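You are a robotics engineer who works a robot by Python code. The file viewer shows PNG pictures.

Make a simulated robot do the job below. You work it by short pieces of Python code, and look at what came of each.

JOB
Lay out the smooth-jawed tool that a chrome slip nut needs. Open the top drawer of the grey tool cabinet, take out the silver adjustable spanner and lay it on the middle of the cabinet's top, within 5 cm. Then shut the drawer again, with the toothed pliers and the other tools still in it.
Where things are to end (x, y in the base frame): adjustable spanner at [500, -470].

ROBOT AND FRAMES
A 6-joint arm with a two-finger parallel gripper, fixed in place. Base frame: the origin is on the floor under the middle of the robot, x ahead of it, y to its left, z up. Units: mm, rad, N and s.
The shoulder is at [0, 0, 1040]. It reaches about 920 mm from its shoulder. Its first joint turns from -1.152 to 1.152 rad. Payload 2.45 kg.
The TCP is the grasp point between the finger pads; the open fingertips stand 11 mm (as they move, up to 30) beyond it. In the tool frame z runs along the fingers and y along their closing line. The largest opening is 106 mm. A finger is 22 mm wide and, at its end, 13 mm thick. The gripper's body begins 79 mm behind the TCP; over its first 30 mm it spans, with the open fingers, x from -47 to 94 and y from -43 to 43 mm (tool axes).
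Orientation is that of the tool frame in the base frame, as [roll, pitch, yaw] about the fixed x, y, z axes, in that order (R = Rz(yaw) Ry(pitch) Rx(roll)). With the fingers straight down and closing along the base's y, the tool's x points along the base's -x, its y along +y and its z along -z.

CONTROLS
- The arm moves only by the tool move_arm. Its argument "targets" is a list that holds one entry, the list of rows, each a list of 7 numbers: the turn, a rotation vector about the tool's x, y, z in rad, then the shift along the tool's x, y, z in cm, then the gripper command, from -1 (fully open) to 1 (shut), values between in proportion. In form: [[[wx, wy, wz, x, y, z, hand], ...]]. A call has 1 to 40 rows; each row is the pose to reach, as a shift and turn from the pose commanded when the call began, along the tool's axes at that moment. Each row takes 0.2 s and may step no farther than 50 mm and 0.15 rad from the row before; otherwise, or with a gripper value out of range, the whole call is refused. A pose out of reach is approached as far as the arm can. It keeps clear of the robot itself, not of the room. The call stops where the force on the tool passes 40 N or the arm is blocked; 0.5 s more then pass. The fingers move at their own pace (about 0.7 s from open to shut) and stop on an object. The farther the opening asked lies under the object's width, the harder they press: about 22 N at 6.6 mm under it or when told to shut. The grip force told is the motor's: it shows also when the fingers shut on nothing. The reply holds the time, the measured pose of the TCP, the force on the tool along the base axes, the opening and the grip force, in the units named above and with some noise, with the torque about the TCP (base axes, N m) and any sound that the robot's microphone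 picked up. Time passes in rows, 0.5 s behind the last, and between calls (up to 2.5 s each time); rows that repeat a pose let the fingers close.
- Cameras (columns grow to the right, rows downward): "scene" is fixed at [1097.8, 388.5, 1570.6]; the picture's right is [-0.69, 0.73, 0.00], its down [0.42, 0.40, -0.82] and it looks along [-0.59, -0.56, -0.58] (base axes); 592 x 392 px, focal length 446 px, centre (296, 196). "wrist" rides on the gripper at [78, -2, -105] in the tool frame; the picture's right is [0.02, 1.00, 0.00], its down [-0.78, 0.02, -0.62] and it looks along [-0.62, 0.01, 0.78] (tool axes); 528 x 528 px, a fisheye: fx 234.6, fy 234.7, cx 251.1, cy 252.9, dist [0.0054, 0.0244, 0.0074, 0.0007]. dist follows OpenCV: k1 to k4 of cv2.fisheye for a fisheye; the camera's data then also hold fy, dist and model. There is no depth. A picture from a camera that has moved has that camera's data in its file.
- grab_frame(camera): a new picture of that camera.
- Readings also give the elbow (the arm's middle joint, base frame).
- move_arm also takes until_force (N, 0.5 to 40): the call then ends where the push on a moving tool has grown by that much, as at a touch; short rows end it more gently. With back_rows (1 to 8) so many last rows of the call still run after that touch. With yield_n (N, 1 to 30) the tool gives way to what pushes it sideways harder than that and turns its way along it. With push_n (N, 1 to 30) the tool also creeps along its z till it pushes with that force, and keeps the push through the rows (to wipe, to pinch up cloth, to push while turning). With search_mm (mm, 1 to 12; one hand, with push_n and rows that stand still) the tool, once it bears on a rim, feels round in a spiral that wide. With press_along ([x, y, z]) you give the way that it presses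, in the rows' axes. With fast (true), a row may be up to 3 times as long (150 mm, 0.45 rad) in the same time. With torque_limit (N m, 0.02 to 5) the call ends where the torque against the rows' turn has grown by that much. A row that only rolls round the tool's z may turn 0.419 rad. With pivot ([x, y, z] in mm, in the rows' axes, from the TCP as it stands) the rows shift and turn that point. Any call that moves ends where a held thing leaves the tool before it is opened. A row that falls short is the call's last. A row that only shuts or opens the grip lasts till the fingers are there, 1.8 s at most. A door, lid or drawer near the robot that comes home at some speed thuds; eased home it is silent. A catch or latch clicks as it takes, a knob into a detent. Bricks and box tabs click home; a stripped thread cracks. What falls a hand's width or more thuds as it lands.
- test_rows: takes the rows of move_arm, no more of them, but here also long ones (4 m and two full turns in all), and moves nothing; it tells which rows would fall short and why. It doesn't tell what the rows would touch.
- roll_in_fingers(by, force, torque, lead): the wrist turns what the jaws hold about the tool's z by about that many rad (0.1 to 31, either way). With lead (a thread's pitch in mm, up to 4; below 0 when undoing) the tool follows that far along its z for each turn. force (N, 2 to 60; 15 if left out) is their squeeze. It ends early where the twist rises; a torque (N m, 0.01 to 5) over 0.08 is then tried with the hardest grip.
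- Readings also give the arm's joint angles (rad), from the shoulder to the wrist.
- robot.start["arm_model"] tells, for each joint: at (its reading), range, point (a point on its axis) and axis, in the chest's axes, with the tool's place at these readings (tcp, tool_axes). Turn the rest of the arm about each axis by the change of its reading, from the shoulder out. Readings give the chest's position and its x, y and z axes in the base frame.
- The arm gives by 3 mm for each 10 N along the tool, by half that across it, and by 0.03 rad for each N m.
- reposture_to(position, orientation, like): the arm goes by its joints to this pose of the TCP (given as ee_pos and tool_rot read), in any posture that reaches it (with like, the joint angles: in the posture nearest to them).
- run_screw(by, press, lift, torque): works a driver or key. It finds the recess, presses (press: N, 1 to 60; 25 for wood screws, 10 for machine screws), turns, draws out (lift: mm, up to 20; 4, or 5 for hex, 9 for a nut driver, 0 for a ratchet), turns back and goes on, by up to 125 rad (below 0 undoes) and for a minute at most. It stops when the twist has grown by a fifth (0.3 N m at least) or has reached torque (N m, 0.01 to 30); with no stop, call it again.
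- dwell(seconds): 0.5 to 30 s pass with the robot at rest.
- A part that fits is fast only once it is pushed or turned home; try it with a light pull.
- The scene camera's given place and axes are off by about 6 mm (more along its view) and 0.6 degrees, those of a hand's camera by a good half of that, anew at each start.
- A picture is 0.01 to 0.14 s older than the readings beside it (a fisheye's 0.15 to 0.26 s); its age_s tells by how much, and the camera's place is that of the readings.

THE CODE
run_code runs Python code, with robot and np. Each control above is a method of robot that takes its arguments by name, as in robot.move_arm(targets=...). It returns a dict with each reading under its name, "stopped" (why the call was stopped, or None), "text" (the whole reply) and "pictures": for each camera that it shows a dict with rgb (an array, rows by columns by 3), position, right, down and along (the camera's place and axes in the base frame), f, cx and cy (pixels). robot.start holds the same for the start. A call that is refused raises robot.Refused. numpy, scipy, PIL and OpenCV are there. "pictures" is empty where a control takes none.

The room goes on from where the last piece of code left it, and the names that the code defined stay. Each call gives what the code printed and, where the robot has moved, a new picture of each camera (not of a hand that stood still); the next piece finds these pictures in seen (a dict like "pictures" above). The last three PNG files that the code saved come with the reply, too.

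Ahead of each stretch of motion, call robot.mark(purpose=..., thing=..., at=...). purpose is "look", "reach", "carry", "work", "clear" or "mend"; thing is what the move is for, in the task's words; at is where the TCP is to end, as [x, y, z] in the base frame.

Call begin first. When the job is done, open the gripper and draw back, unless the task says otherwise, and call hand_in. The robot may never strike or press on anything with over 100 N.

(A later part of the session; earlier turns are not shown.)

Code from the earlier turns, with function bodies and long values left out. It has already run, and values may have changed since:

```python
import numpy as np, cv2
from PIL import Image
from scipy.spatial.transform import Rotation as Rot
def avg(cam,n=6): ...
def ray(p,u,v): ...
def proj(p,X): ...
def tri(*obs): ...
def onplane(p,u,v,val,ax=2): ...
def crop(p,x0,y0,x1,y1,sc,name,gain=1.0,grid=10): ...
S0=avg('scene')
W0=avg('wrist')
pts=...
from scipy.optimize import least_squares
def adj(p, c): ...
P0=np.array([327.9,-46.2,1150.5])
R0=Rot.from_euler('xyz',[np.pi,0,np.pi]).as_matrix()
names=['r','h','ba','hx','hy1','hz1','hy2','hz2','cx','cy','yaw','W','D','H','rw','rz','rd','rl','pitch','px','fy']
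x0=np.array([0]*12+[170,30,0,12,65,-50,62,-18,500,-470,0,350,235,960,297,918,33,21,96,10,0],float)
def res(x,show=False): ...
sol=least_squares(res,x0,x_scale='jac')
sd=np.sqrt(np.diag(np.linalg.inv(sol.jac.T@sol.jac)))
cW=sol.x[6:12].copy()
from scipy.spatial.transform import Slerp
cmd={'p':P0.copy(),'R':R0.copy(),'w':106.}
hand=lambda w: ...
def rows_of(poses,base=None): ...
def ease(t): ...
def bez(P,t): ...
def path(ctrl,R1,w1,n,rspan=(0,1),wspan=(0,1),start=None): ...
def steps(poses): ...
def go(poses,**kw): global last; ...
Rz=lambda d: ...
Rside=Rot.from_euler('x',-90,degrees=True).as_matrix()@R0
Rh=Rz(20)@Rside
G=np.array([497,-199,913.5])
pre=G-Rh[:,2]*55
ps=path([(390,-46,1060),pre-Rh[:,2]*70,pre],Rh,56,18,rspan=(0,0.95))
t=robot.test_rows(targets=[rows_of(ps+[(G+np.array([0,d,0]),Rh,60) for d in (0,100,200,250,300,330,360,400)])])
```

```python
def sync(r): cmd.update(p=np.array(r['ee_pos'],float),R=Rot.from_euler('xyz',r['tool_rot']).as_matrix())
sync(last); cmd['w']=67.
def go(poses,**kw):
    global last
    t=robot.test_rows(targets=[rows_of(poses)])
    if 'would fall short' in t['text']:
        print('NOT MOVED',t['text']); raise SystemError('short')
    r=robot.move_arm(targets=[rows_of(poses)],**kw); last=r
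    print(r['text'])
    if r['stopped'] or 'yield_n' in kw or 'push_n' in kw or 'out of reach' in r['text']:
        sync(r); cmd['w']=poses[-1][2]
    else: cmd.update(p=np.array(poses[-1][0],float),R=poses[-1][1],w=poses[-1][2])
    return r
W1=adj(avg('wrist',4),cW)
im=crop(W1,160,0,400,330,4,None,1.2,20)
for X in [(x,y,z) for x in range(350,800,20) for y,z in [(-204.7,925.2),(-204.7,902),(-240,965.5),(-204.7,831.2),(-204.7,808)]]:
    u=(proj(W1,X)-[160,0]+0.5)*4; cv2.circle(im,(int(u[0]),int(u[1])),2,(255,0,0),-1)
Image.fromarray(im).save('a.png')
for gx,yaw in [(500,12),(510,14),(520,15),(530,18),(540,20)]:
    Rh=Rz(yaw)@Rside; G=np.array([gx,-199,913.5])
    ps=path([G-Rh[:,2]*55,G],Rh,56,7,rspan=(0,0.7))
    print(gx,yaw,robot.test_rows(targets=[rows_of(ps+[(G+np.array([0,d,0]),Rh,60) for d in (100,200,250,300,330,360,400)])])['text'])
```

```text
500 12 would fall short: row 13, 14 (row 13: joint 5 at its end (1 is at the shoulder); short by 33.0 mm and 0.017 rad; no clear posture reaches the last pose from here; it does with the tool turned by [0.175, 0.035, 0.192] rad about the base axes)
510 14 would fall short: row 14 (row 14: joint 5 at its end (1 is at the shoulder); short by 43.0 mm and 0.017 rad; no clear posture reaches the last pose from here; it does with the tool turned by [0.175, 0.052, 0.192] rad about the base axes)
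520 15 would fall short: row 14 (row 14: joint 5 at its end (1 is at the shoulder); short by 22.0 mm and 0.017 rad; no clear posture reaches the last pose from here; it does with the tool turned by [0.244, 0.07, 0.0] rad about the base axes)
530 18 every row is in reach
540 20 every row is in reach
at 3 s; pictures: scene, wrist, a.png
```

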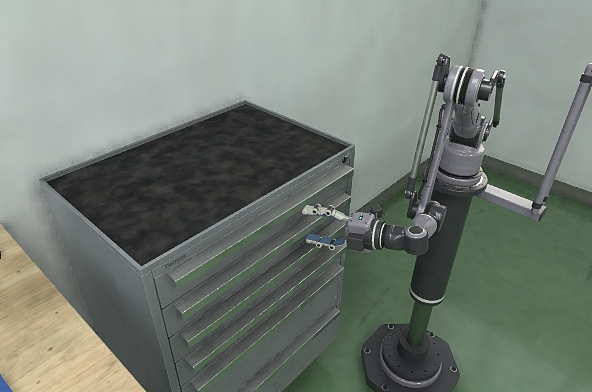

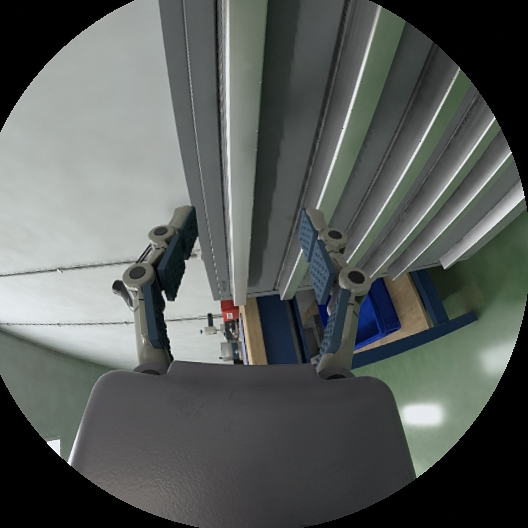

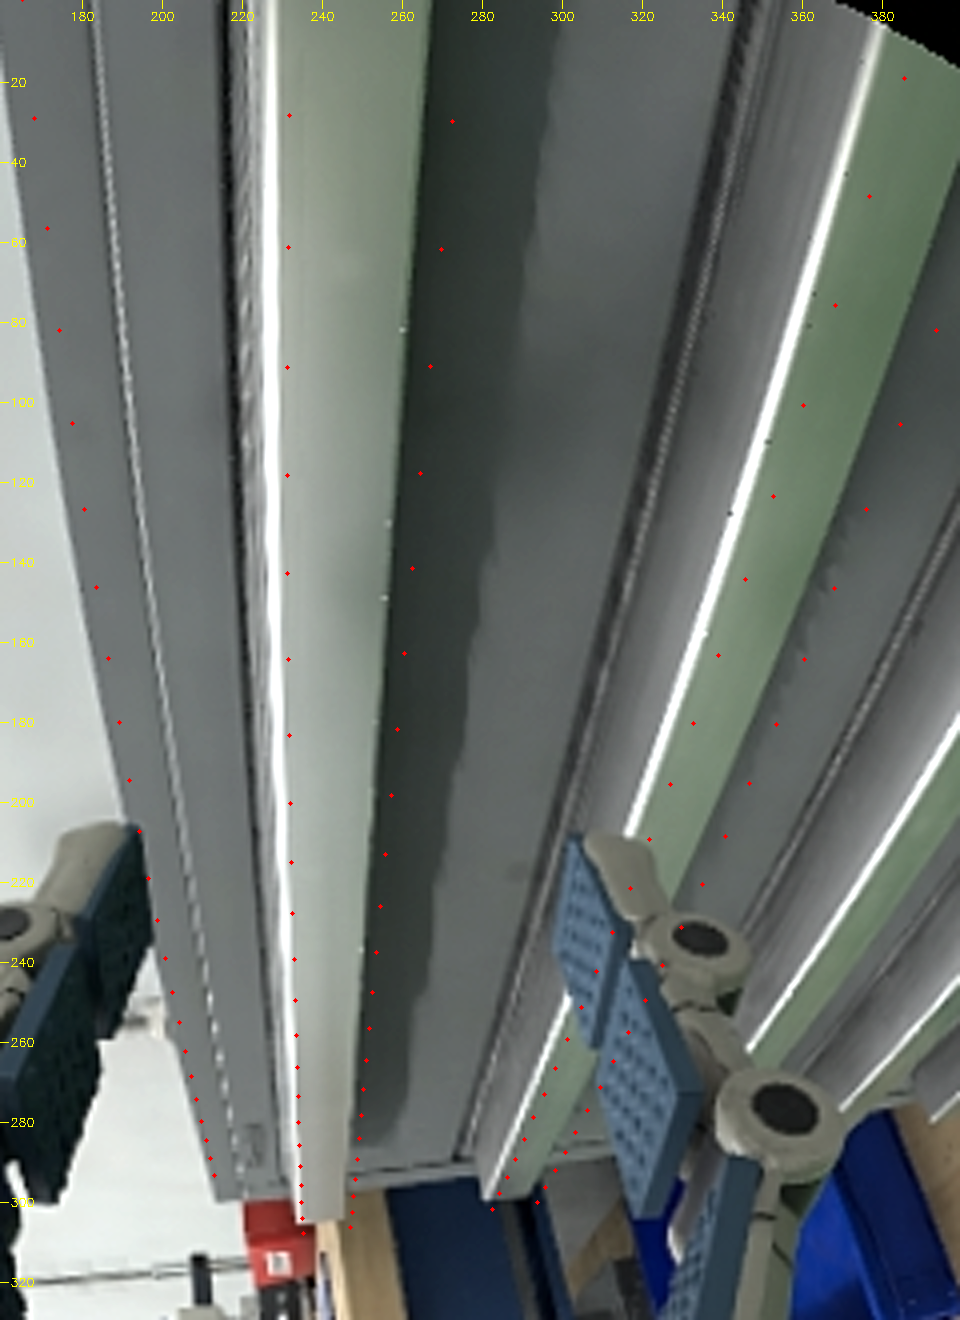

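```python
W1r=avg('wrist',4)
def res2(x,show=False):
    r=list(res(x)); Wc=adj(W1r,x[6:12]); v=dict(zip(names,x[12:]))
    Rc=Rot.from_euler('z',v['yaw']).as_matrix(); C=lambda *a:np.array([v['cx'],v['cy'],0])+Rc@np.array(a); F=v['D']+v['fy']
    def line(X,uvs):
        for uv in uvs:
            o,d=ray(Wc,*uv); n=np.cross(Rc[:,0],X-o); n/=np.linalg.norm(n); e=n@d*235; r.append(e/0.7)
            if show: print(uv,round(e,2))
    line(C(0,F+v['rd'],v['rz']),[(227,20),(227.3,120),(229.5,210),(233,290)])
    line(C(0,F+v['rd'],v['rz']-v['rl']),[(265.5,20),(260.3,81.5),(255.8,149),(250,237)])
    line(C(0,F+v['rd'],v['rz']-v['pitch']),[(375,20),(355,90),(334,159),(317.5,205)])
    line(C(0,v['D'],v['H']),[(160,17),(170.5,100),(181.5,160),(208.5,280)])
    for X,uv in [(C(v['rw'],F+v['rd'],v['rz']),(233.8,305)),(C(v['W'],v['D'],v['H']),(213.5,299.5)),(C(v['rw'],F+v['rd'],v['rz']-v['pitch']),(280.3,299.3))]:
        e=proj(Wc,X)-uv; r.extend(e/0.7)
        if show: print(uv,e.round(2))
    return np.array(r)
sol=least_squares(res2,sol.x,x_scale='jac'); res2(sol.x,True)
sd=np.sqrt(np.diag(np.linalg.inv(sol.jac.T@sol.jac)))
print(sol.x[:12].round(4)); print({n:(float(round(a,3)),float(round(b,3))) for n,a,b in zip(names,sol.x[12:],sd[12:])})
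cS=sol.x[:6].copy();cW=sol.x[6:12].copy(); v=dict(zip(names,sol.x[12:]))
print('front',v['cy']+v['D']+v['fy'],'lip',v['cy']+v['D']+v['fy']+v['rd'],'zc',v['rz']-v['rl']/2)
```

```text
(227, 20) 0.59
(227.3, 120) 0.19
(229.5, 210) -0.09
(233, 290) -0.37
(265.5, 20) 0.31
(260.3, 81.5) -0.37
(255.8, 149) -0.15
(250, 237) 0.06
(375, 20) -0.38
(355, 90) -0.38
(334, 159) 0.32
(317.5, 205) -0.1
(160, 17) 0.23
(170.5, 100) -0.66
(181.5, 160) -0.0
(208.5, 280) 0.23
(233.8, 305) [0.5  0.55]
(213.5, 299.5) [0.15 0.7 ]
(280.3, 299.3) [0.02 0.51]
[-1.38460e+00 -3.57510e+00  1.93671e+01  1.00000e-03  2.10000e-02
  5.50000e-03  2.76570e+00 -6.79500e-01  1.18700e-01 -1.20000e-03
 -6.50000e-03 -2.10000e-03]
{'r': (164.924, 0.929), 'h': (49.617, 4.951), 'ba': (-0.029, 0.005), 'hx': (12.946, 0.808), 'hy1': (65.428, 0.63), 'hz1': (-53.033, 0.759), 'hy2': (64.718, 0.606), 'hz2': (-21.41, 0.886), 'cx': (496.023, 1.259), 'cy': (-463.499, 1.647), 'yaw': (-0.007, 0.002), 'W': (334.959, 1.332), 'D': (223.7, 1.4), 'H': (970.028, 0.434), 'rw': (288.003, 1.16), 'rz': (928.073, 0.325), 'rd': (32.401, 0.913), 'rl': (21.698, 0.407), 'pitch': (90.778, 0.683), 'px': (10.982, 0.467), 'fy': (1.969, 0.997)}
front -237.83010443267833 lip -205.42907466459238 zc 917.2240245937459
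at 3 s; pictures: none, as the robot has not moved
```

```python
Rh=Rz(16)@Rside; G=np.array([522,-200,917.])
ps=path([G-Rh[:,2]*55,G],Rh,56,7,rspan=(0,0.7),wspan=(0,0.3))
ps+= [(G,Rh,0)]
print(steps(ps))
robot.mark(purpose='reach',thing='top drawer handle',at=G.tolist())
r=go(ps)
```

```text
(np.float64(20.6), 0.05)
clock: 5.8
ee_pos: [519.9, -199.4, 915.9]
tool_rot: [-1.562, -0.003, -2.865]
contact_force: [1.1, -0.3, 3.0]
moment: [-0.2, -0.01, -0.01]
width: 23.6
finger_force: 21.3
joint angles: [-0.038, 1.07, 0.0, 2.841, -1.578, 1.332, 0.0]
elbow: [272.7, 9.0, 1191.0]
joints allow a turn about the tool's z of: [2.967, -2.967]
chest position: [0.1, -0.9, 1041.2]
chest axes: [[1.0, 0.0, 0.0], [0.0, 1.0, 0.0], [0.0, 0.0, 1.0]]
at 6 s; pictures: scene, wrist
```

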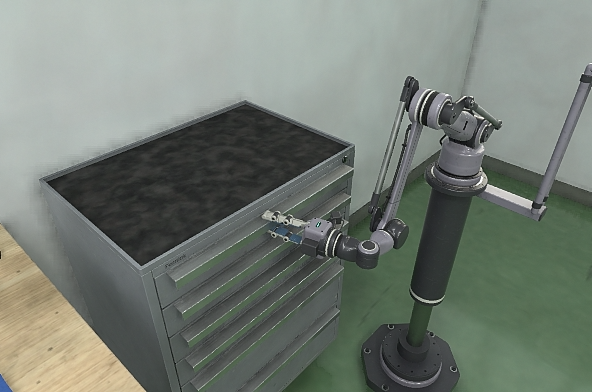

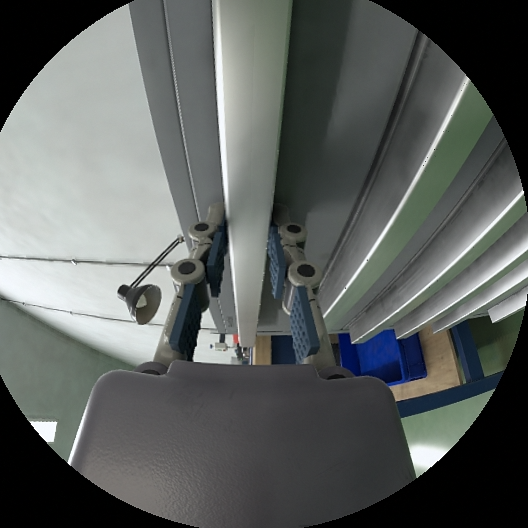

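```python
sync(last); cmd['w']=0
E=cmd['p']+np.array([0.5,250,0])
ps=path([E],cmd['R'],0,18); print(steps(ps))
robot.mark(purpose='work',thing='top drawer',at=E.tolist())
r=go(ps)
S2=adj(avg('scene'),cS)
crop(S2,160,160,440,392,5,'a.png',1.3,20);
```

```text
(np.float64(20.7), 0.0)
clock: 9.7
ee_pos: [519.7, 47.2, 916.6]
tool_rot: [-1.565, -0.006, -2.872]
contact_force: [-5.2, -1.5, -6.2]
moment: [-0.34, 0.01, -0.15]
width: 23.1
finger_force: 21.8
joint angles: [-0.524, 1.162, 0.0, 2.613, -1.576, 1.826, -0.005]
elbow: [247.7, 143.4, 1165.6]
joints allow a turn about the tool's z of: [2.967, -2.967]
chest position: [0.1, -0.9, 1041.2]
chest axes: [[1.0, 0.0, 0.0], [0.0, 1.0, 0.0], [0.0, 0.0, 1.0]]
at 10 s; pictures: scene, wrist, a.png
```

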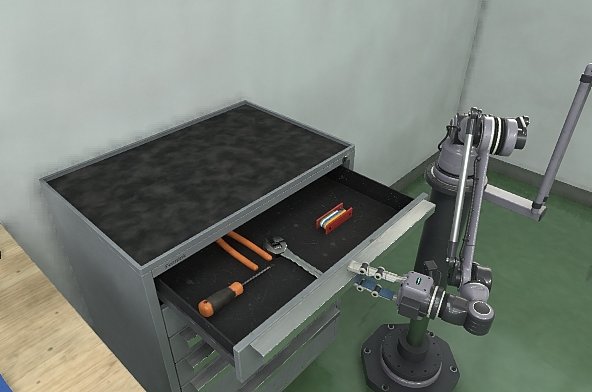

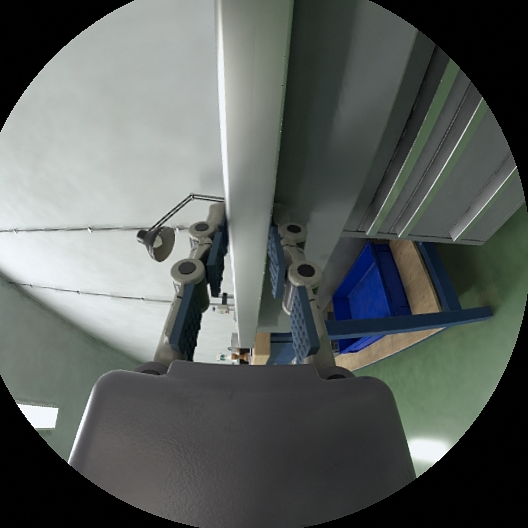

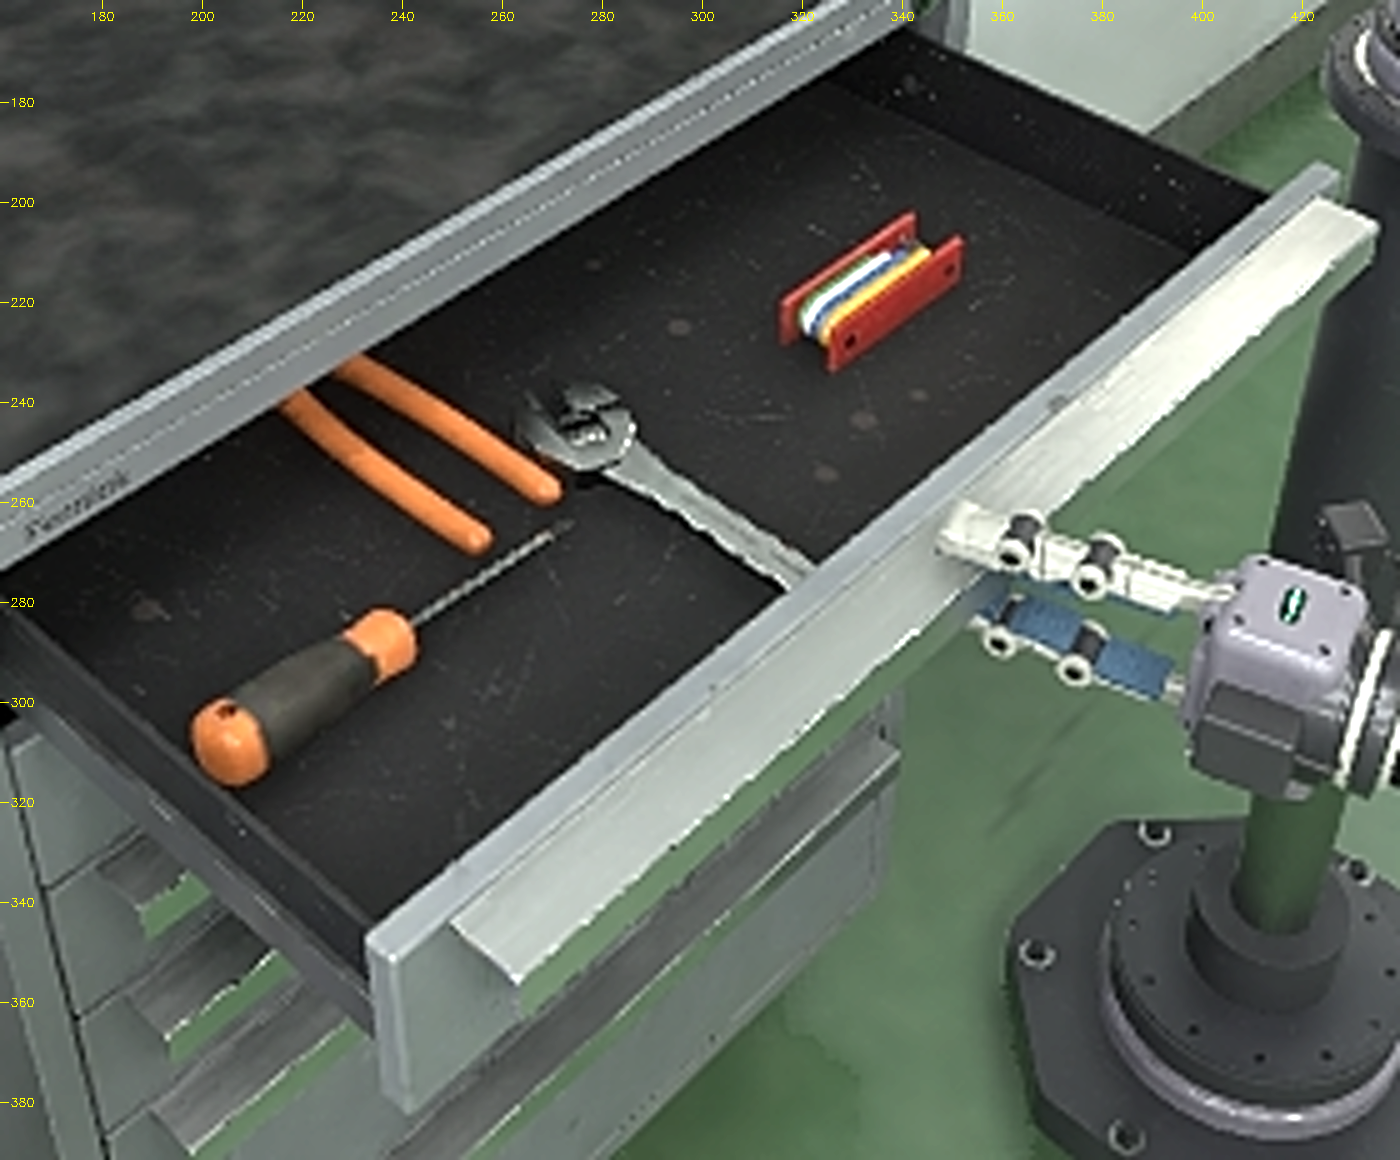

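```python
c=lambda X,Y:(160+X/5-0.5,160+Y/5-0.5)
print('rail',onplane(S2,*c(518,982),928),onplane(S2,*c(1378,228),928))
for z in (930,935,940): print('front top',z,onplane(S2,*c(390,958),z),onplane(S2,*c(368,936),z),onplane(S2,*c(1338,175),z),onplane(S2,*c(1318,163),z))
for x in (195,200,205): print('side',x,onplane(S2,*c(1000,68),x,0),onplane(S2,*c(1250,183),x,0),onplane(S2,*c(1185,250),x,0),onplane(S2,*c(830,85),x,0))
for z in (855,865,875):
    print(z,'head',onplane(S2,*c(578,425),z),'tip',onplane(S2,*c(530,392),z),'neck',onplane(S2,*c(635,470),z),'h',onplane(S2,*c(800,575),z),'plier',onplane(S2,*c(548,490),z),'sd tip',onplane(S2,*c(572,524),z),'hex',onplane(S2,*c(832,372),z))
```

```text
rail [787.6  38.3 928. ] [213.4  43.5 928. ]
front top 930 [810.7   1.7 930. ] [809.9 -10.1 930. ] [188.9   8.3 930. ] [186.2  -4.3 930. ]
front top 935 [812.8   4.7 935. ] [812.1  -7.  935. ] [196.   11.2 935. ] [193.4  -1.3 935. ]
front top 940 [815.    7.6 940. ] [814.3  -4.  940. ] [203.1  14.1 940. ] [200.5   1.7 940. ]
side 195 [ 195.  -190.8  910.4] [195.  -34.1 908. ] [195.  -63.5 850.2] [ 195.  -307.6  848.5]
side 200 [ 200.  -187.6  914.1] [200.  -31.8 911.7] [200.  -61.  854.2] [ 200.  -303.8  852.6]
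side 205 [ 205.  -184.5  917.7] [205.  -29.5 915.4] [205.  -58.5 858.2] [ 205.  -299.9  856.6]
855 head [ 519.4 -199.1  855. ] tip [ 518.  -233.1  855. ] neck [ 524.  -157.4  855. ] h [524.3 -57.2 855. ] plier [ 561.1 -177.6  855. ] sd tip [ 569.5 -153.7  855. ] hex [ 406.4 -134.7  855. ]
865 head [ 527.4 -190.9  865. ] tip [ 526.  -224.5  865. ] neck [ 531.9 -149.9  865. ] h [532.2 -51.1 865. ] plier [ 568.5 -169.8  865. ] sd tip [ 576.8 -146.3  865. ] hex [ 416.  -127.5  865. ]
875 head [ 535.4 -182.8  875. ] tip [ 534.  -215.9  875. ] neck [ 539.9 -142.3  875. ] h [540.1 -44.9 875. ] plier [ 575.9 -162.   875. ] sd tip [ 584.1 -138.8  875. ] hex [ 425.6 -120.3  875. ]
at 10 s; pictures: none, as the robot has not moved
```

```python
E=cmd['p']+np.array([-1,45,-1])
ps=path([E],cmd['R'],0,7)
robot.mark(purpose='work',thing='top drawer',at=E.tolist())
r=go(ps,until_force=18)
S3=adj(avg('scene'),cS)
crop(S3,160,160,460,392,5,'a.png',1.3,20);
```

```text
clock: 12.1
ee_pos: [520.2, 94.1, 916.7]
tool_rot: [-1.565, -0.004, -2.87]
contact_force: [-1.6, -2.7, -6.3]
moment: [-0.44, 0.12, -0.11]
width: 23.1
finger_force: 21.8
joint angles: [-0.597, 1.204, 0.0, 2.536, -1.576, 1.894, -0.005]
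elbow: [241.4, 163.0, 1151.1]
joints allow a turn about the tool's z of: [2.967, -2.967]
chest position: [0.2, -0.9, 1041.2]
chest axes: [[1.0, 0.0, -0.0001], [0.0, 1.0, 0.0], [0.0001, 0.0, 1.0]]
at 12 s; pictures: scene, wrist, a.png
```

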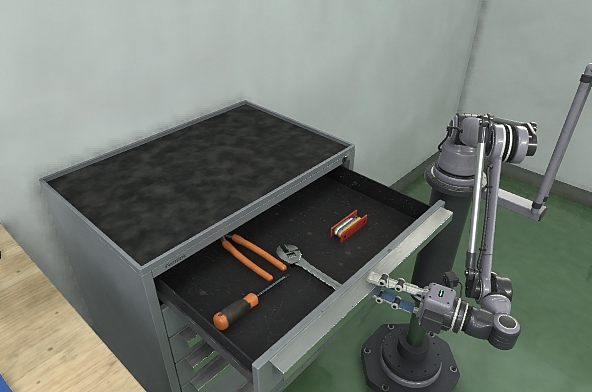

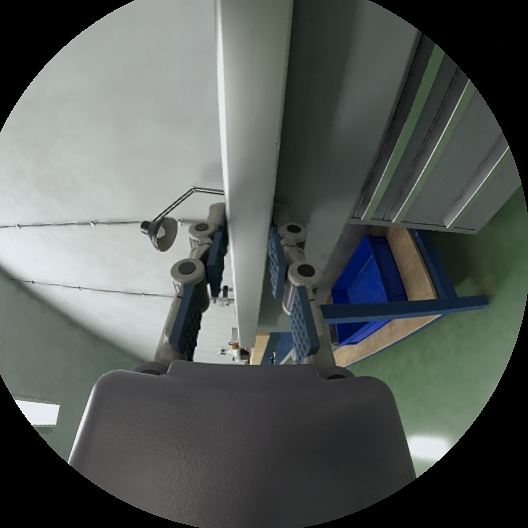

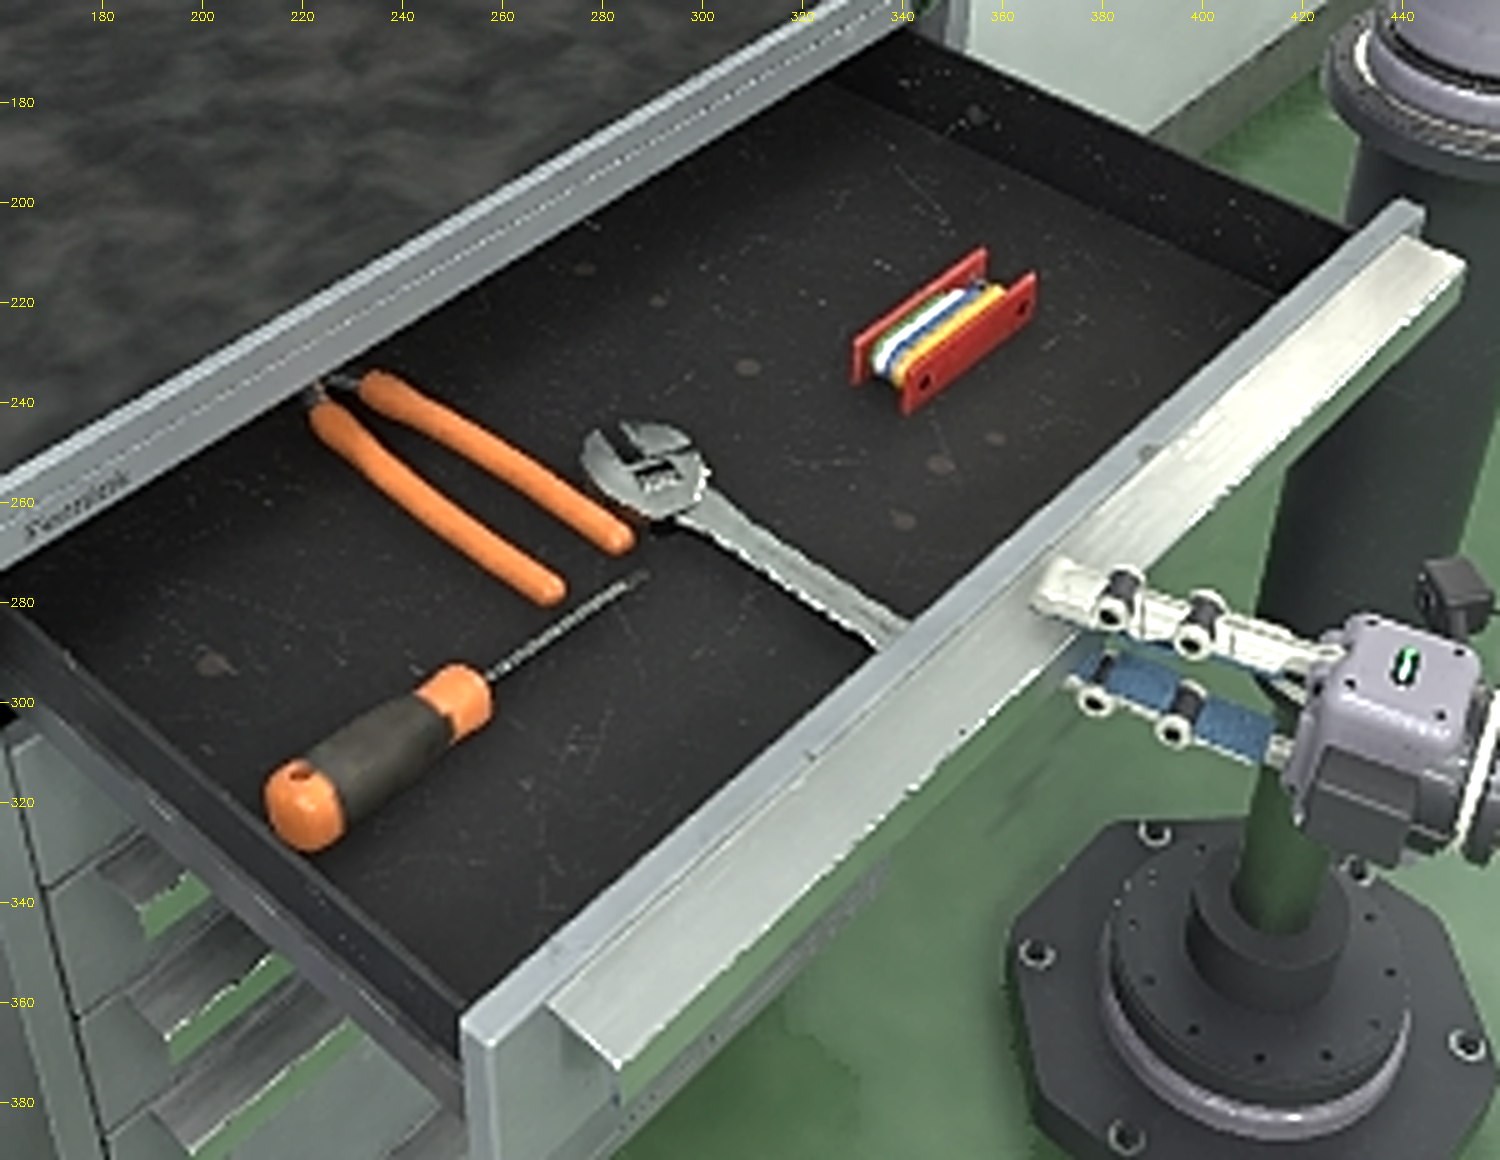

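```python
Rd=Rz(90)@R0; print(Rd.round(2))
for z in (858,865): print(z,'head',onplane(S3,*c(645,468),z),'tip',onplane(S3,*c(605,424),z),'neck',onplane(S3,*c(705,512),z),'h',onplane(S3,*c(893,630),z))
def handpts(p,R,w):
    ext=11+np.sqrt(53.7**2-(w/2-12)**2)-34.7
    L=[(x,s*(w/2+t),ext-d) for x in(-12,12) for s in(-1,1) for t,d in((0,0),(13,0),(0,30),(21,30),(21,62))]
    L+=[(x,y,z) for x in(-47,94) for y in(-43,43) for z in(-79,-130)]
    return np.array(L)@R.T+p
def boxd(P,lo,hi): return np.linalg.norm(np.maximum(np.maximum(np.array(lo)-P,P-np.array(hi)),0),axis=1).min()
st=dict(p=cmd['p'],R=cmd['R'],w=50.)
H=np.array([527,-88,985.])
back=[(st['p'],st['R'],50.),(st['p']+[-2,9,0],st['R'],50.),(st['p']+[-6,27,0],st['R'],50.),(st['p']+[-9,43,5],st['R'],50.)]
st2=dict(p=back[-1][0],R=st['R'],w=50.)
n=20; sl=Slerp([0,1],Rot.from_matrix([st['R'],Rd])); arc=[]
for i in range(1,n+1):
    t=i/n; u=0.5*ease(t)+0.5*(1-(1-t)**2)*1.0; u=0.65*ease(t)+0.35*(1-(1-t)**2)
    arc.append((bez([st2['p'],(508,165,1010),(515,130,1070),(527,-88,1070),H],u),sl(0.8*ease(t)+0.2*t).as_matrix(),50.))
ps=back+arc; print(steps(ps))
for p,R,w in ps: 
    P=handpts(p,R,w); print(p.round(0),round(boxd(P,(200,55,905),(800,90,929))),round(boxd(P,(190,40,840),(810,57,933))),round(boxd(P,(160,-700,0),(840,-237,970))))
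print(robot.test_rows(targets=[rows_of(ps)])['text'])
```

```text
[[-0. -1. -0.]
 [-1.  0.  0.]
 [ 0.  0. -1.]]
858 head [ 522.2 -152.7  858. ] tip [ 512.6 -187.7  858. ] neck [ 525.2 -112.6  858. ] h [524.9  -5.1 858. ]
865 head [ 527.8 -147.4  865. ] tip [ 518.3 -182.1  865. ] neck [ 530.8 -107.7  865. ] h [530.4  -1.3 865. ]
(np.float64(27.0), 0.136)
[519.  96. 915.] 11 8 302
[517. 105. 915.] 11 17 311
[513. 123. 915.] 11 35 329
[510. 139. 920.] 20 51 345
[510. 142. 934.] 22 55 348
[510. 145. 949.] 25 58 350
[510. 145. 965.] 27 59 350
[511. 142. 982.] 29 59 348
[511. 136. 998.] 35 59 342
[ 512.  124. 1013.] 43 58 332
[ 514.  108. 1025.] 50 58 318
[ 515.   88. 1035.] 57 60 299
[ 517.   64. 1042.] 64 60 278
[ 519.   37. 1046.] 70 64 253
[ 521.   10. 1046.] 80 70 228
[ 523.  -16. 1043.] 92 80 203
[ 524.  -38. 1037.] 106 91 180
[ 525.  -57. 1029.] 117 102 161
[ 526.  -71. 1019.] 125 110 147
[ 527.  -80. 1009.] 131 115 138
[ 527.  -85. 1000.] 133 118 130
[527. -87. 992.] 134 118 119
[527. -88. 987.] 134 118 112
[527. -88. 985.] 134 118 109
every row is in reach
at 12 s; pictures: scene, wrist
```

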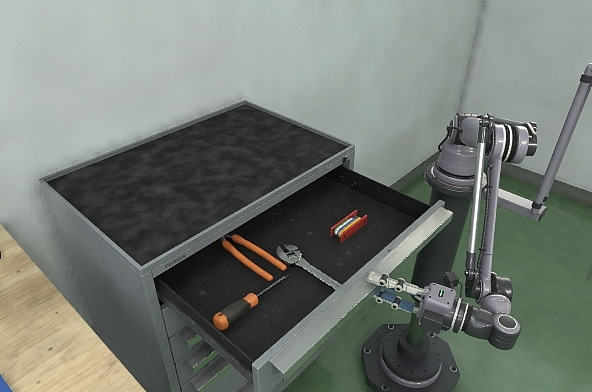

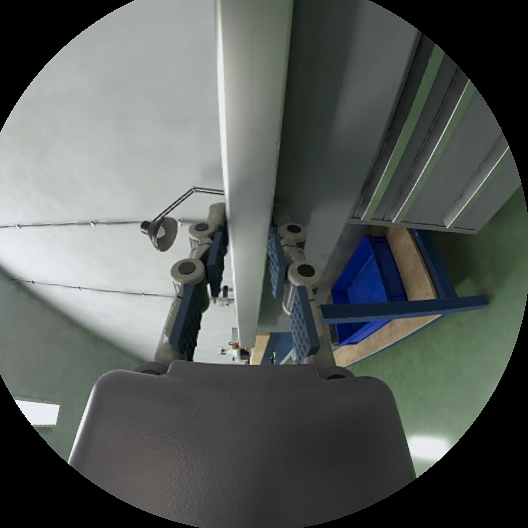

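```python
H=np.array([526,-88,955.])
robot.mark(purpose='clear',thing='top drawer handle',at=back[-1][0].tolist())
r=go(back)
assert not r['stopped']
arc=path([(508,165,1015),(515,130,1065),(526,-88,1065),H],Rd,50,21); print(steps(arc))
print(min(boxd(handpts(*q),(200,40,905),(800,90,933)) for q in arc))
robot.mark(purpose='reach',thing='adjustable spanner',at=[526,-88,885])
r=go(arc)
W4=adj(avg('wrist',4),cW); S4=adj(avg('scene',4),cS)
crop(W4,130,30,370,330,5,'a.png',1.3,20);
```

```text
clock: 14.0
ee_pos: [510.6, 139.3, 921.7]
tool_rot: [-1.572, -0.001, -2.871]
contact_force: [0.6, -0.6, -0.1]
moment: [-0.03, 0.01, 0.01]
width: 49.8
finger_force: 0.0
joint angles: [-0.67, 1.223, 0.0, 2.463, -1.567, 1.967, 0.0]
elbow: [229.0, 182.2, 1144.8]
joints allow a turn about the tool's z of: [2.967, -2.967]
chest position: [0.1, -0.9, 1041.2]
chest axes: [[1.0, 0.0, 0.0], [0.0, 1.0, 0.0], [0.0, 0.0, 1.0]]
(np.float64(28.8), 0.139)
20.041045435038562
clock: 18.6
ee_pos: [526.4, -89.9, 955.8]
tool_rot: [-3.138, 0.011, -1.57]
contact_force: [-0.2, 0.1, -1.2]
moment: [0.04, 0.02, -0.03]
width: 49.8
finger_force: 0.0
joint angles: [0.175, 0.581, 0.0, 1.998, 0.01, 1.569, -1.744]
elbow: [168.6, -29.9, 1302.5]
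joints allow a turn about the tool's z of: [4.712, -1.222]
chest position: [0.1, -0.9, 1041.2]
chest axes: [[1.0, 0.0, 0.0], [0.0, 1.0, 0.0], [0.0, 0.0, 1.0]]
at 19 s; pictures: scene, wrist, a.png
```

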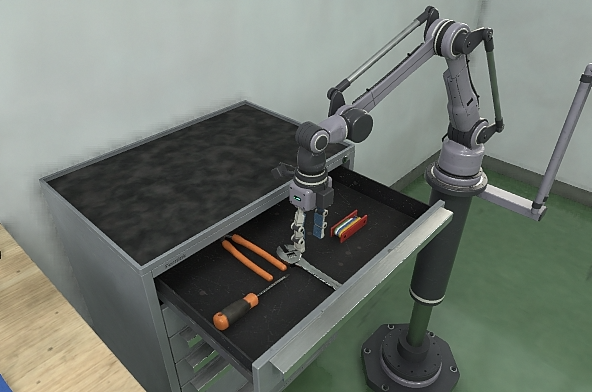

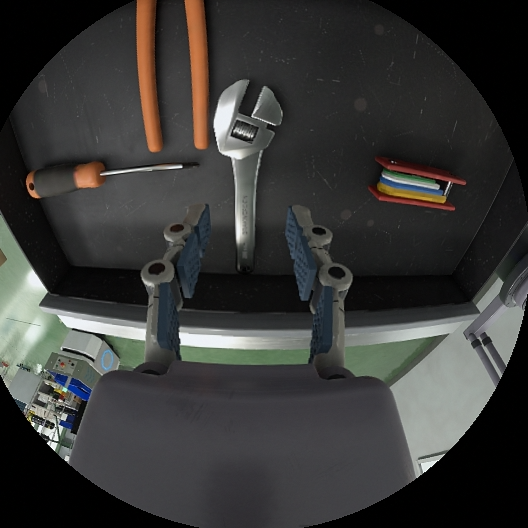

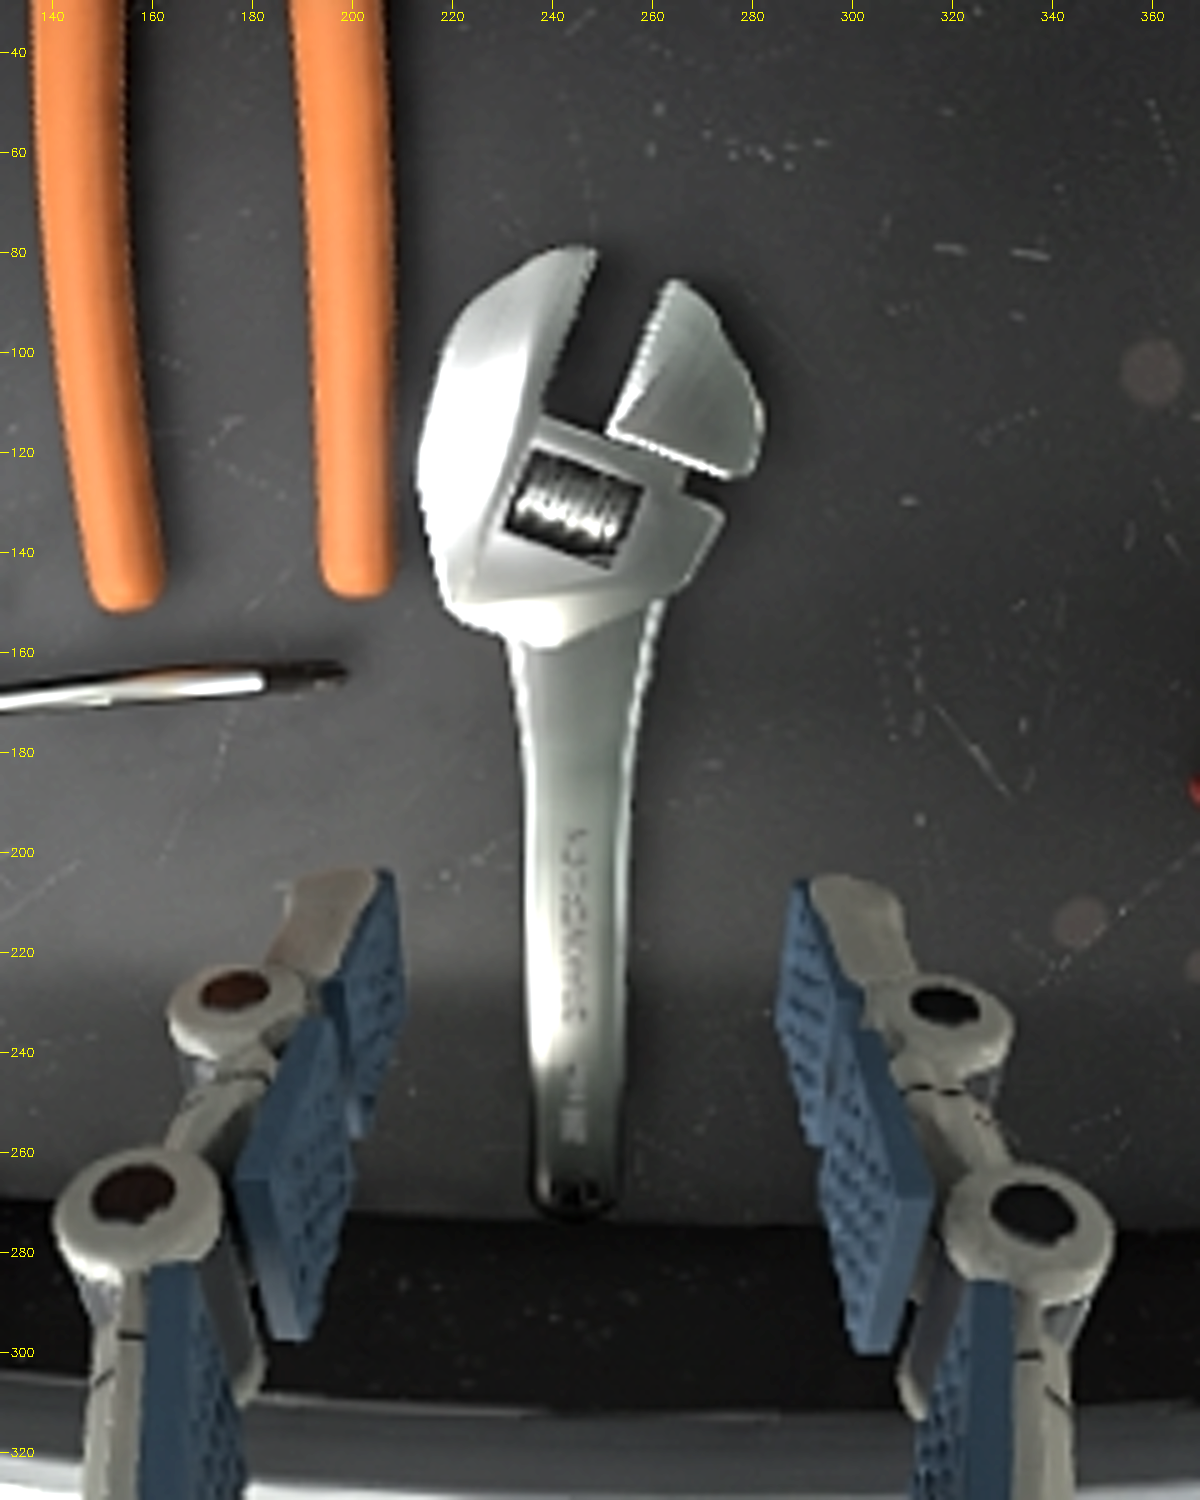

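```python
cw=lambda X,Y:(130+X/5-0.5,30+Y/5-0.5)
for k,a,b in [('spot1',(748,367),(1152,372)),('spot2',(903,521),(1080,922)),('worm',(657,477),(573,510)),('jaw fixed',(606,424),(596,252)),('jaw mov',(624,423),(672,283)),('jaw inner',(645,456),(612,432)),('sd tip',(648,574),(347,673)),('sd band',(632,584),(265,682))]:
    print(k,tri((S3,*c(*a)),(W4,*cw(*b))))
for z in (860,):
    for k,l,rr in [('neck',(508,650),(660,650)),('a',(523,760),(637,760)),('b',(524,850),(630,850)),('c',(526,1000),(628,1000)),('d',(530,1170),(622,1170))]:
        A=onplane(W4,*cw(*l),z);B=onplane(W4,*cw(*rr),z);print(k,A,B,(A+B)/2,np.linalg.norm(A-B).round(1))
    print('tip',onplane(W4,*cw(580,245),z),'end',onplane(W4,*cw(575,1222),z),'head',onplane(W4,*cw(418,470),z),onplane(W4,*cw(765,420),z))
a=crop(S4,270,195,350,295,10,None,1.3,10)
pe=np.array(last['ee_pos']);Re=Rot.from_euler('xyz',last['tool_rot']).as_matrix()
for ext in (26,28,30):
    print(ext,[((proj(W4,pe+Re@np.array([x,y,ext]))-[130,30]+0.5)*5).round() for x in (11,-11) for y in(-25,25)])
for x in (11,-11):
    for y in (-25,25):
        u=(proj(S4,pe+Re@np.array([x,y,28]))-[270,195]+0.5)*10; cv2.circle(a,(int(u[0]),int(u[1])),3,(255,0,0),-1)
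Image.fromarray(a).save('a.png')
```

```text
spot1 (array([ 432.9, -168.6,  854.2]), [1.8, 1.8])
spot2 (array([432. , -56.6, 835.8]), [13.8, 13.8])
worm (array([ 531.5, -137.4,  868.1]), [0.7, 0.7])
jaw fixed (array([ 527.1, -176.8,  874. ]), [2.9, 2.9])
jaw mov (array([ 516.7, -173.5,  869.6]), [1.6, 1.6])
jaw inner (array([ 525.7, -150.4,  869. ]), [0.7, 0.7])
sd tip (array([ 571.9, -106.1,  857.4]), [1.2, 1.2])
sd band (array([ 585.1, -105.3,  861.6]), [2.6, 2.6])
neck [ 543.4 -111.6  860. ] [ 517.1 -112.1  860. ] [ 530.25 -111.85  860.  ] 26.3
a [541.  -90.7 860. ] [520.5 -91.1 860. ] [530.75 -90.9  860.  ] 20.5
b [541.1 -72.3 860. ] [521.2 -72.8 860. ] [531.15 -72.55 860.  ] 19.9
c [541.4 -38.4 860. ] [520.6 -38.9 860. ] [531.   -38.65 860.  ] 20.8
d [541.5   8.  860. ] [520.5   7.3 860. ] [531.     7.65 860.  ] 21.0
tip [ 531.8 -180.7  860. ] end [531.2  24.2 860. ] head [ 557.9 -143.7  860. ] [ 501.7 -153.1  860. ]
26 [array([399., 892.]), array([795., 899.]), array([ 412., 1035.]), array([ 778., 1042.])]
28 [array([401., 884.]), array([793., 892.]), array([ 414., 1027.]), array([ 777., 1034.])]
30 [array([404., 877.]), array([791., 885.]), array([ 416., 1019.]), array([ 775., 1026.])]
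at 19 s; pictures: a.png
```

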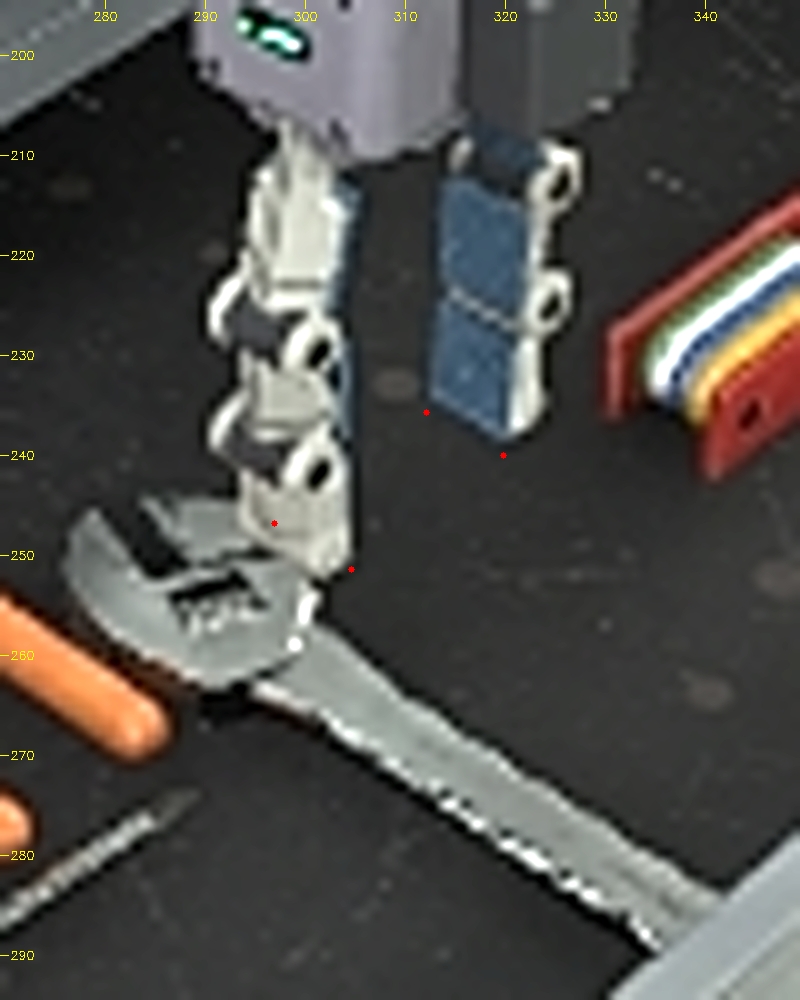

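```python
print(tri((S3,*c(941,464)),(W4,*cw(1080,922))))
for dv in (0,1.3):
    f=lambda X,Y:(c(X,Y)[0],c(X,Y)[1]+dv)
    print(dv,tri((S3,*f(941,464)),(W4,*cw(1080,922))),tri((S3,*f(748,367)),(W4,*cw(1152,372))),tri((S3,*f(657,477)),(W4,*cw(573,510))))
top=onplane(W4,*cw(700,1412),932); print(top, onplane(W4,*cw(700,1223),top[1],1),onplane(W4,*cw(700,1223),top[1]-3,1))
# shank top height: its centre line seen from the scene camera on the plane x=531
print([onplane(S4,u,v,531,0) for u,v in [(300,261.5),(315,270.5),(335,283.3)]])
print(cmd['p'],last['ee_pos'])
```

```text
(array([423.5, -56.6, 852.2]), [1.8, 1.8])
0 (array([423.5, -56.6, 852.2]), [1.8, 1.8]) (array([ 432.9, -168.6,  854.2]), [1.8, 1.8]) (array([ 531.5, -137.4,  868.1]), [0.7, 0.7])
1.3 (array([423.1, -55.6, 849.3]), [0.8, 0.8]) (array([ 431.4, -169. ,  849.3]), [1.1, 1.1]) (array([ 531.8, -137. ,  864.5]), [0.5, 0.5])
[506.4   1.7 932. ] [504.2   1.7 882.6] [504.6  -1.3 885.7]
[array([ 531. , -109.1,  865.5]), array([531. , -65. , 866.9]), array([531. ,  -9.3, 866.4])]
[526. -88. 955.] [526.4, -89.9, 955.8]
at 19 s; pictures: none, as the robot has not moved
```

```python
Gs=np.array([530.7,-90,883.])
robot.mark(purpose='reach',thing='adjustable spanner',at=Gs.tolist())
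ps=path([(530.7,-90,925),Gs+[0,0,9]],Rd,38,5,wspan=(0,0.4))
r=go(ps)
assert not r['stopped']
r=go([(Gs+[0,0,d],Rd,38) for d in (5,2,0)],until_force=3)
W5=adj(avg('wrist',3),cW); S5=adj(avg('scene',3),cS)
Image.fromarray(np.hstack([crop(W5,150,100,350,300,4,None,1.2,20),crop(S5,265,220,345,300,10,None,1.3,20)])).save('a.png')
```

```text
clock: 19.8
ee_pos: [530.8, -91.0, 892.7]
tool_rot: [-3.138, 0.011, -1.572]
contact_force: [-0.1, -0.4, 0.4]
moment: [0.0, 0.0, 0.0]
width: 38.2
finger_force: 0.0
joint angles: [0.175, 0.693, 0.0, 2.164, 0.01, 1.569, -1.744]
elbow: [196.7, -32.9, 1278.6]
joints allow a turn about the tool's z of: [4.712, -1.222]
chest position: [0.1, -0.9, 1041.2]
chest axes: [[1.0, 0.0, 0.0], [0.0, 1.0, 0.0], [0.0, 0.0, 1.0]]
clock: 20.7
ee_pos: [530.8, -91.0, 883.6]
tool_rot: [-3.138, 0.011, -1.572]
contact_force: [-0.5, -0.5, 0.8]
moment: [0.03, -0.01, 0.02]
width: 38.2
finger_force: 0.0
joint angles: [0.175, 0.709, 0.0, 2.189, 0.01, 1.569, -1.744]
elbow: [197.6, -34.0, 1275.8]
joints allow a turn about the tool's z of: [4.712, -1.222]
chest position: [0.1, -0.9, 1041.2]
chest axes: [[1.0, 0.0, 0.0], [0.0, 1.0, 0.0], [0.0, 0.0, 1.0]]
at 21 s; pictures: scene, wrist, a.png
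```

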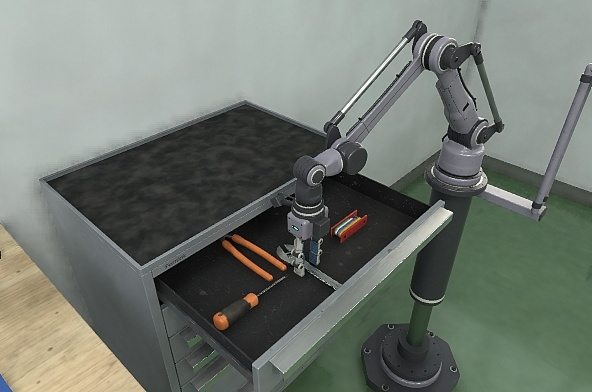

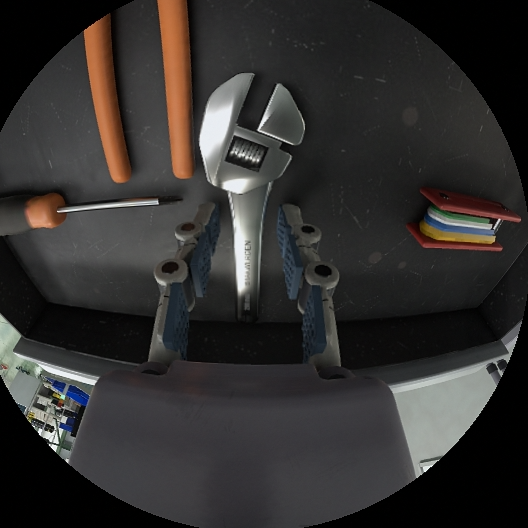

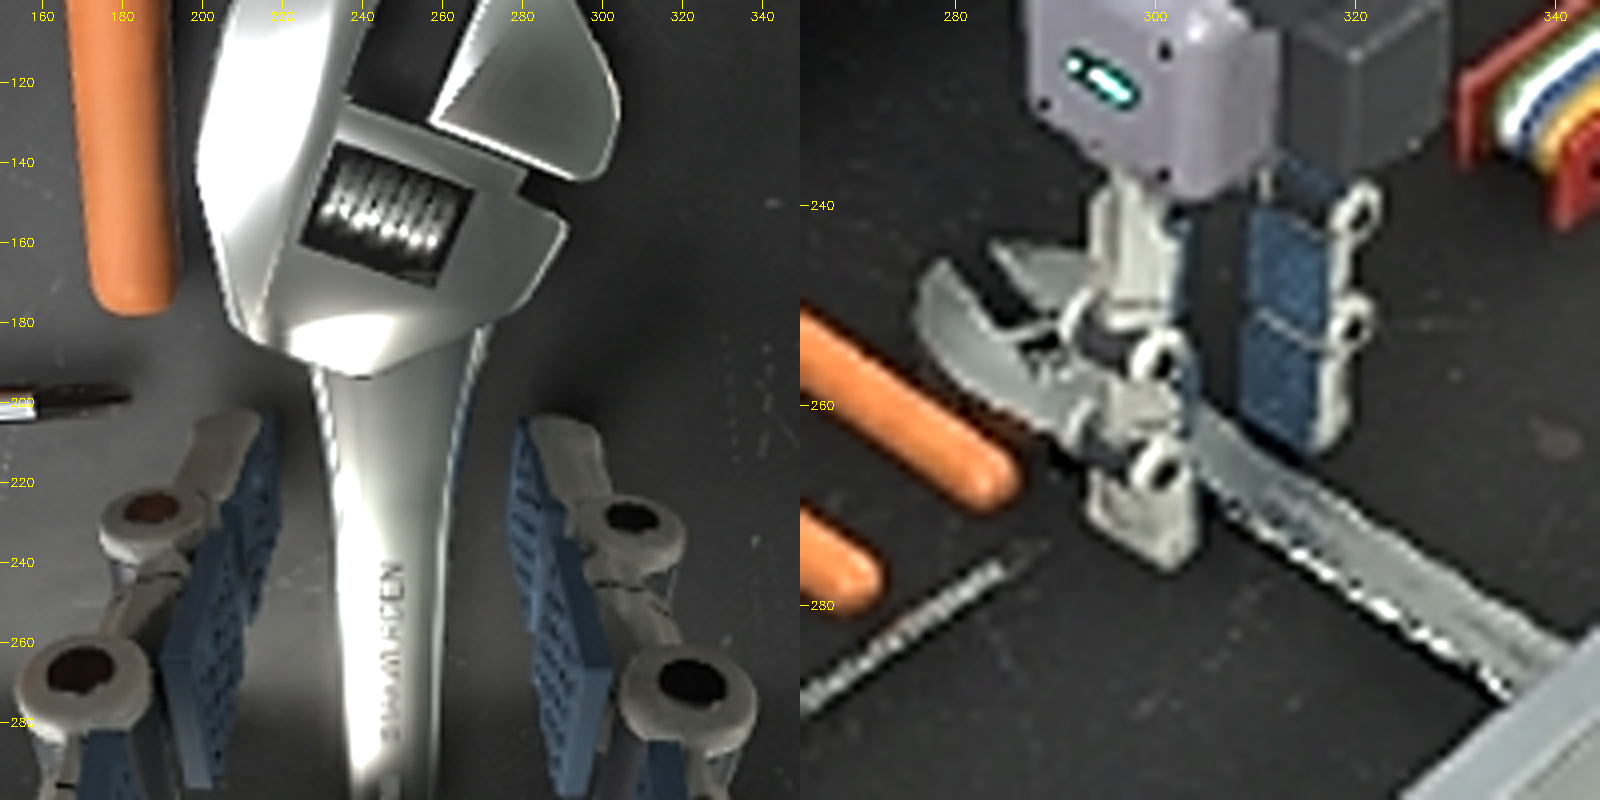

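```python
print(tri((W4,*cw(1152,372)),(W5,409.5,116)),tri((W4,*cw(1080,922)),(W5,375,257.5)),tri((W4,*cw(908,500)),(W5,150+772/4-.5,100+203/4-.5)))
print(tri((W4,*cw(724,515)),(W5,150+567/4-.5,100+228/4-.5)),tri((W4,*cw(505,530)),(W5,150+299/4-.5,100+245/4-.5)))
crop(W5,320,70,440,280,5,'a.png',1.8,10);
```

```text
(array([ 429.2, -169.8,  842. ]), [0.3, 0.3]) (array([421.2, -53. , 843.7]), [0.0, 0.0]) (array([ 472.1, -138.9,  840.6]), [0.1, 0.1])
(array([ 507.2, -135.3,  853.9]), [0.3, 0.3]) (array([ 544.1, -133.6,  861.8]), [0.7, 0.7])
at 21 s; pictures: a.png
```

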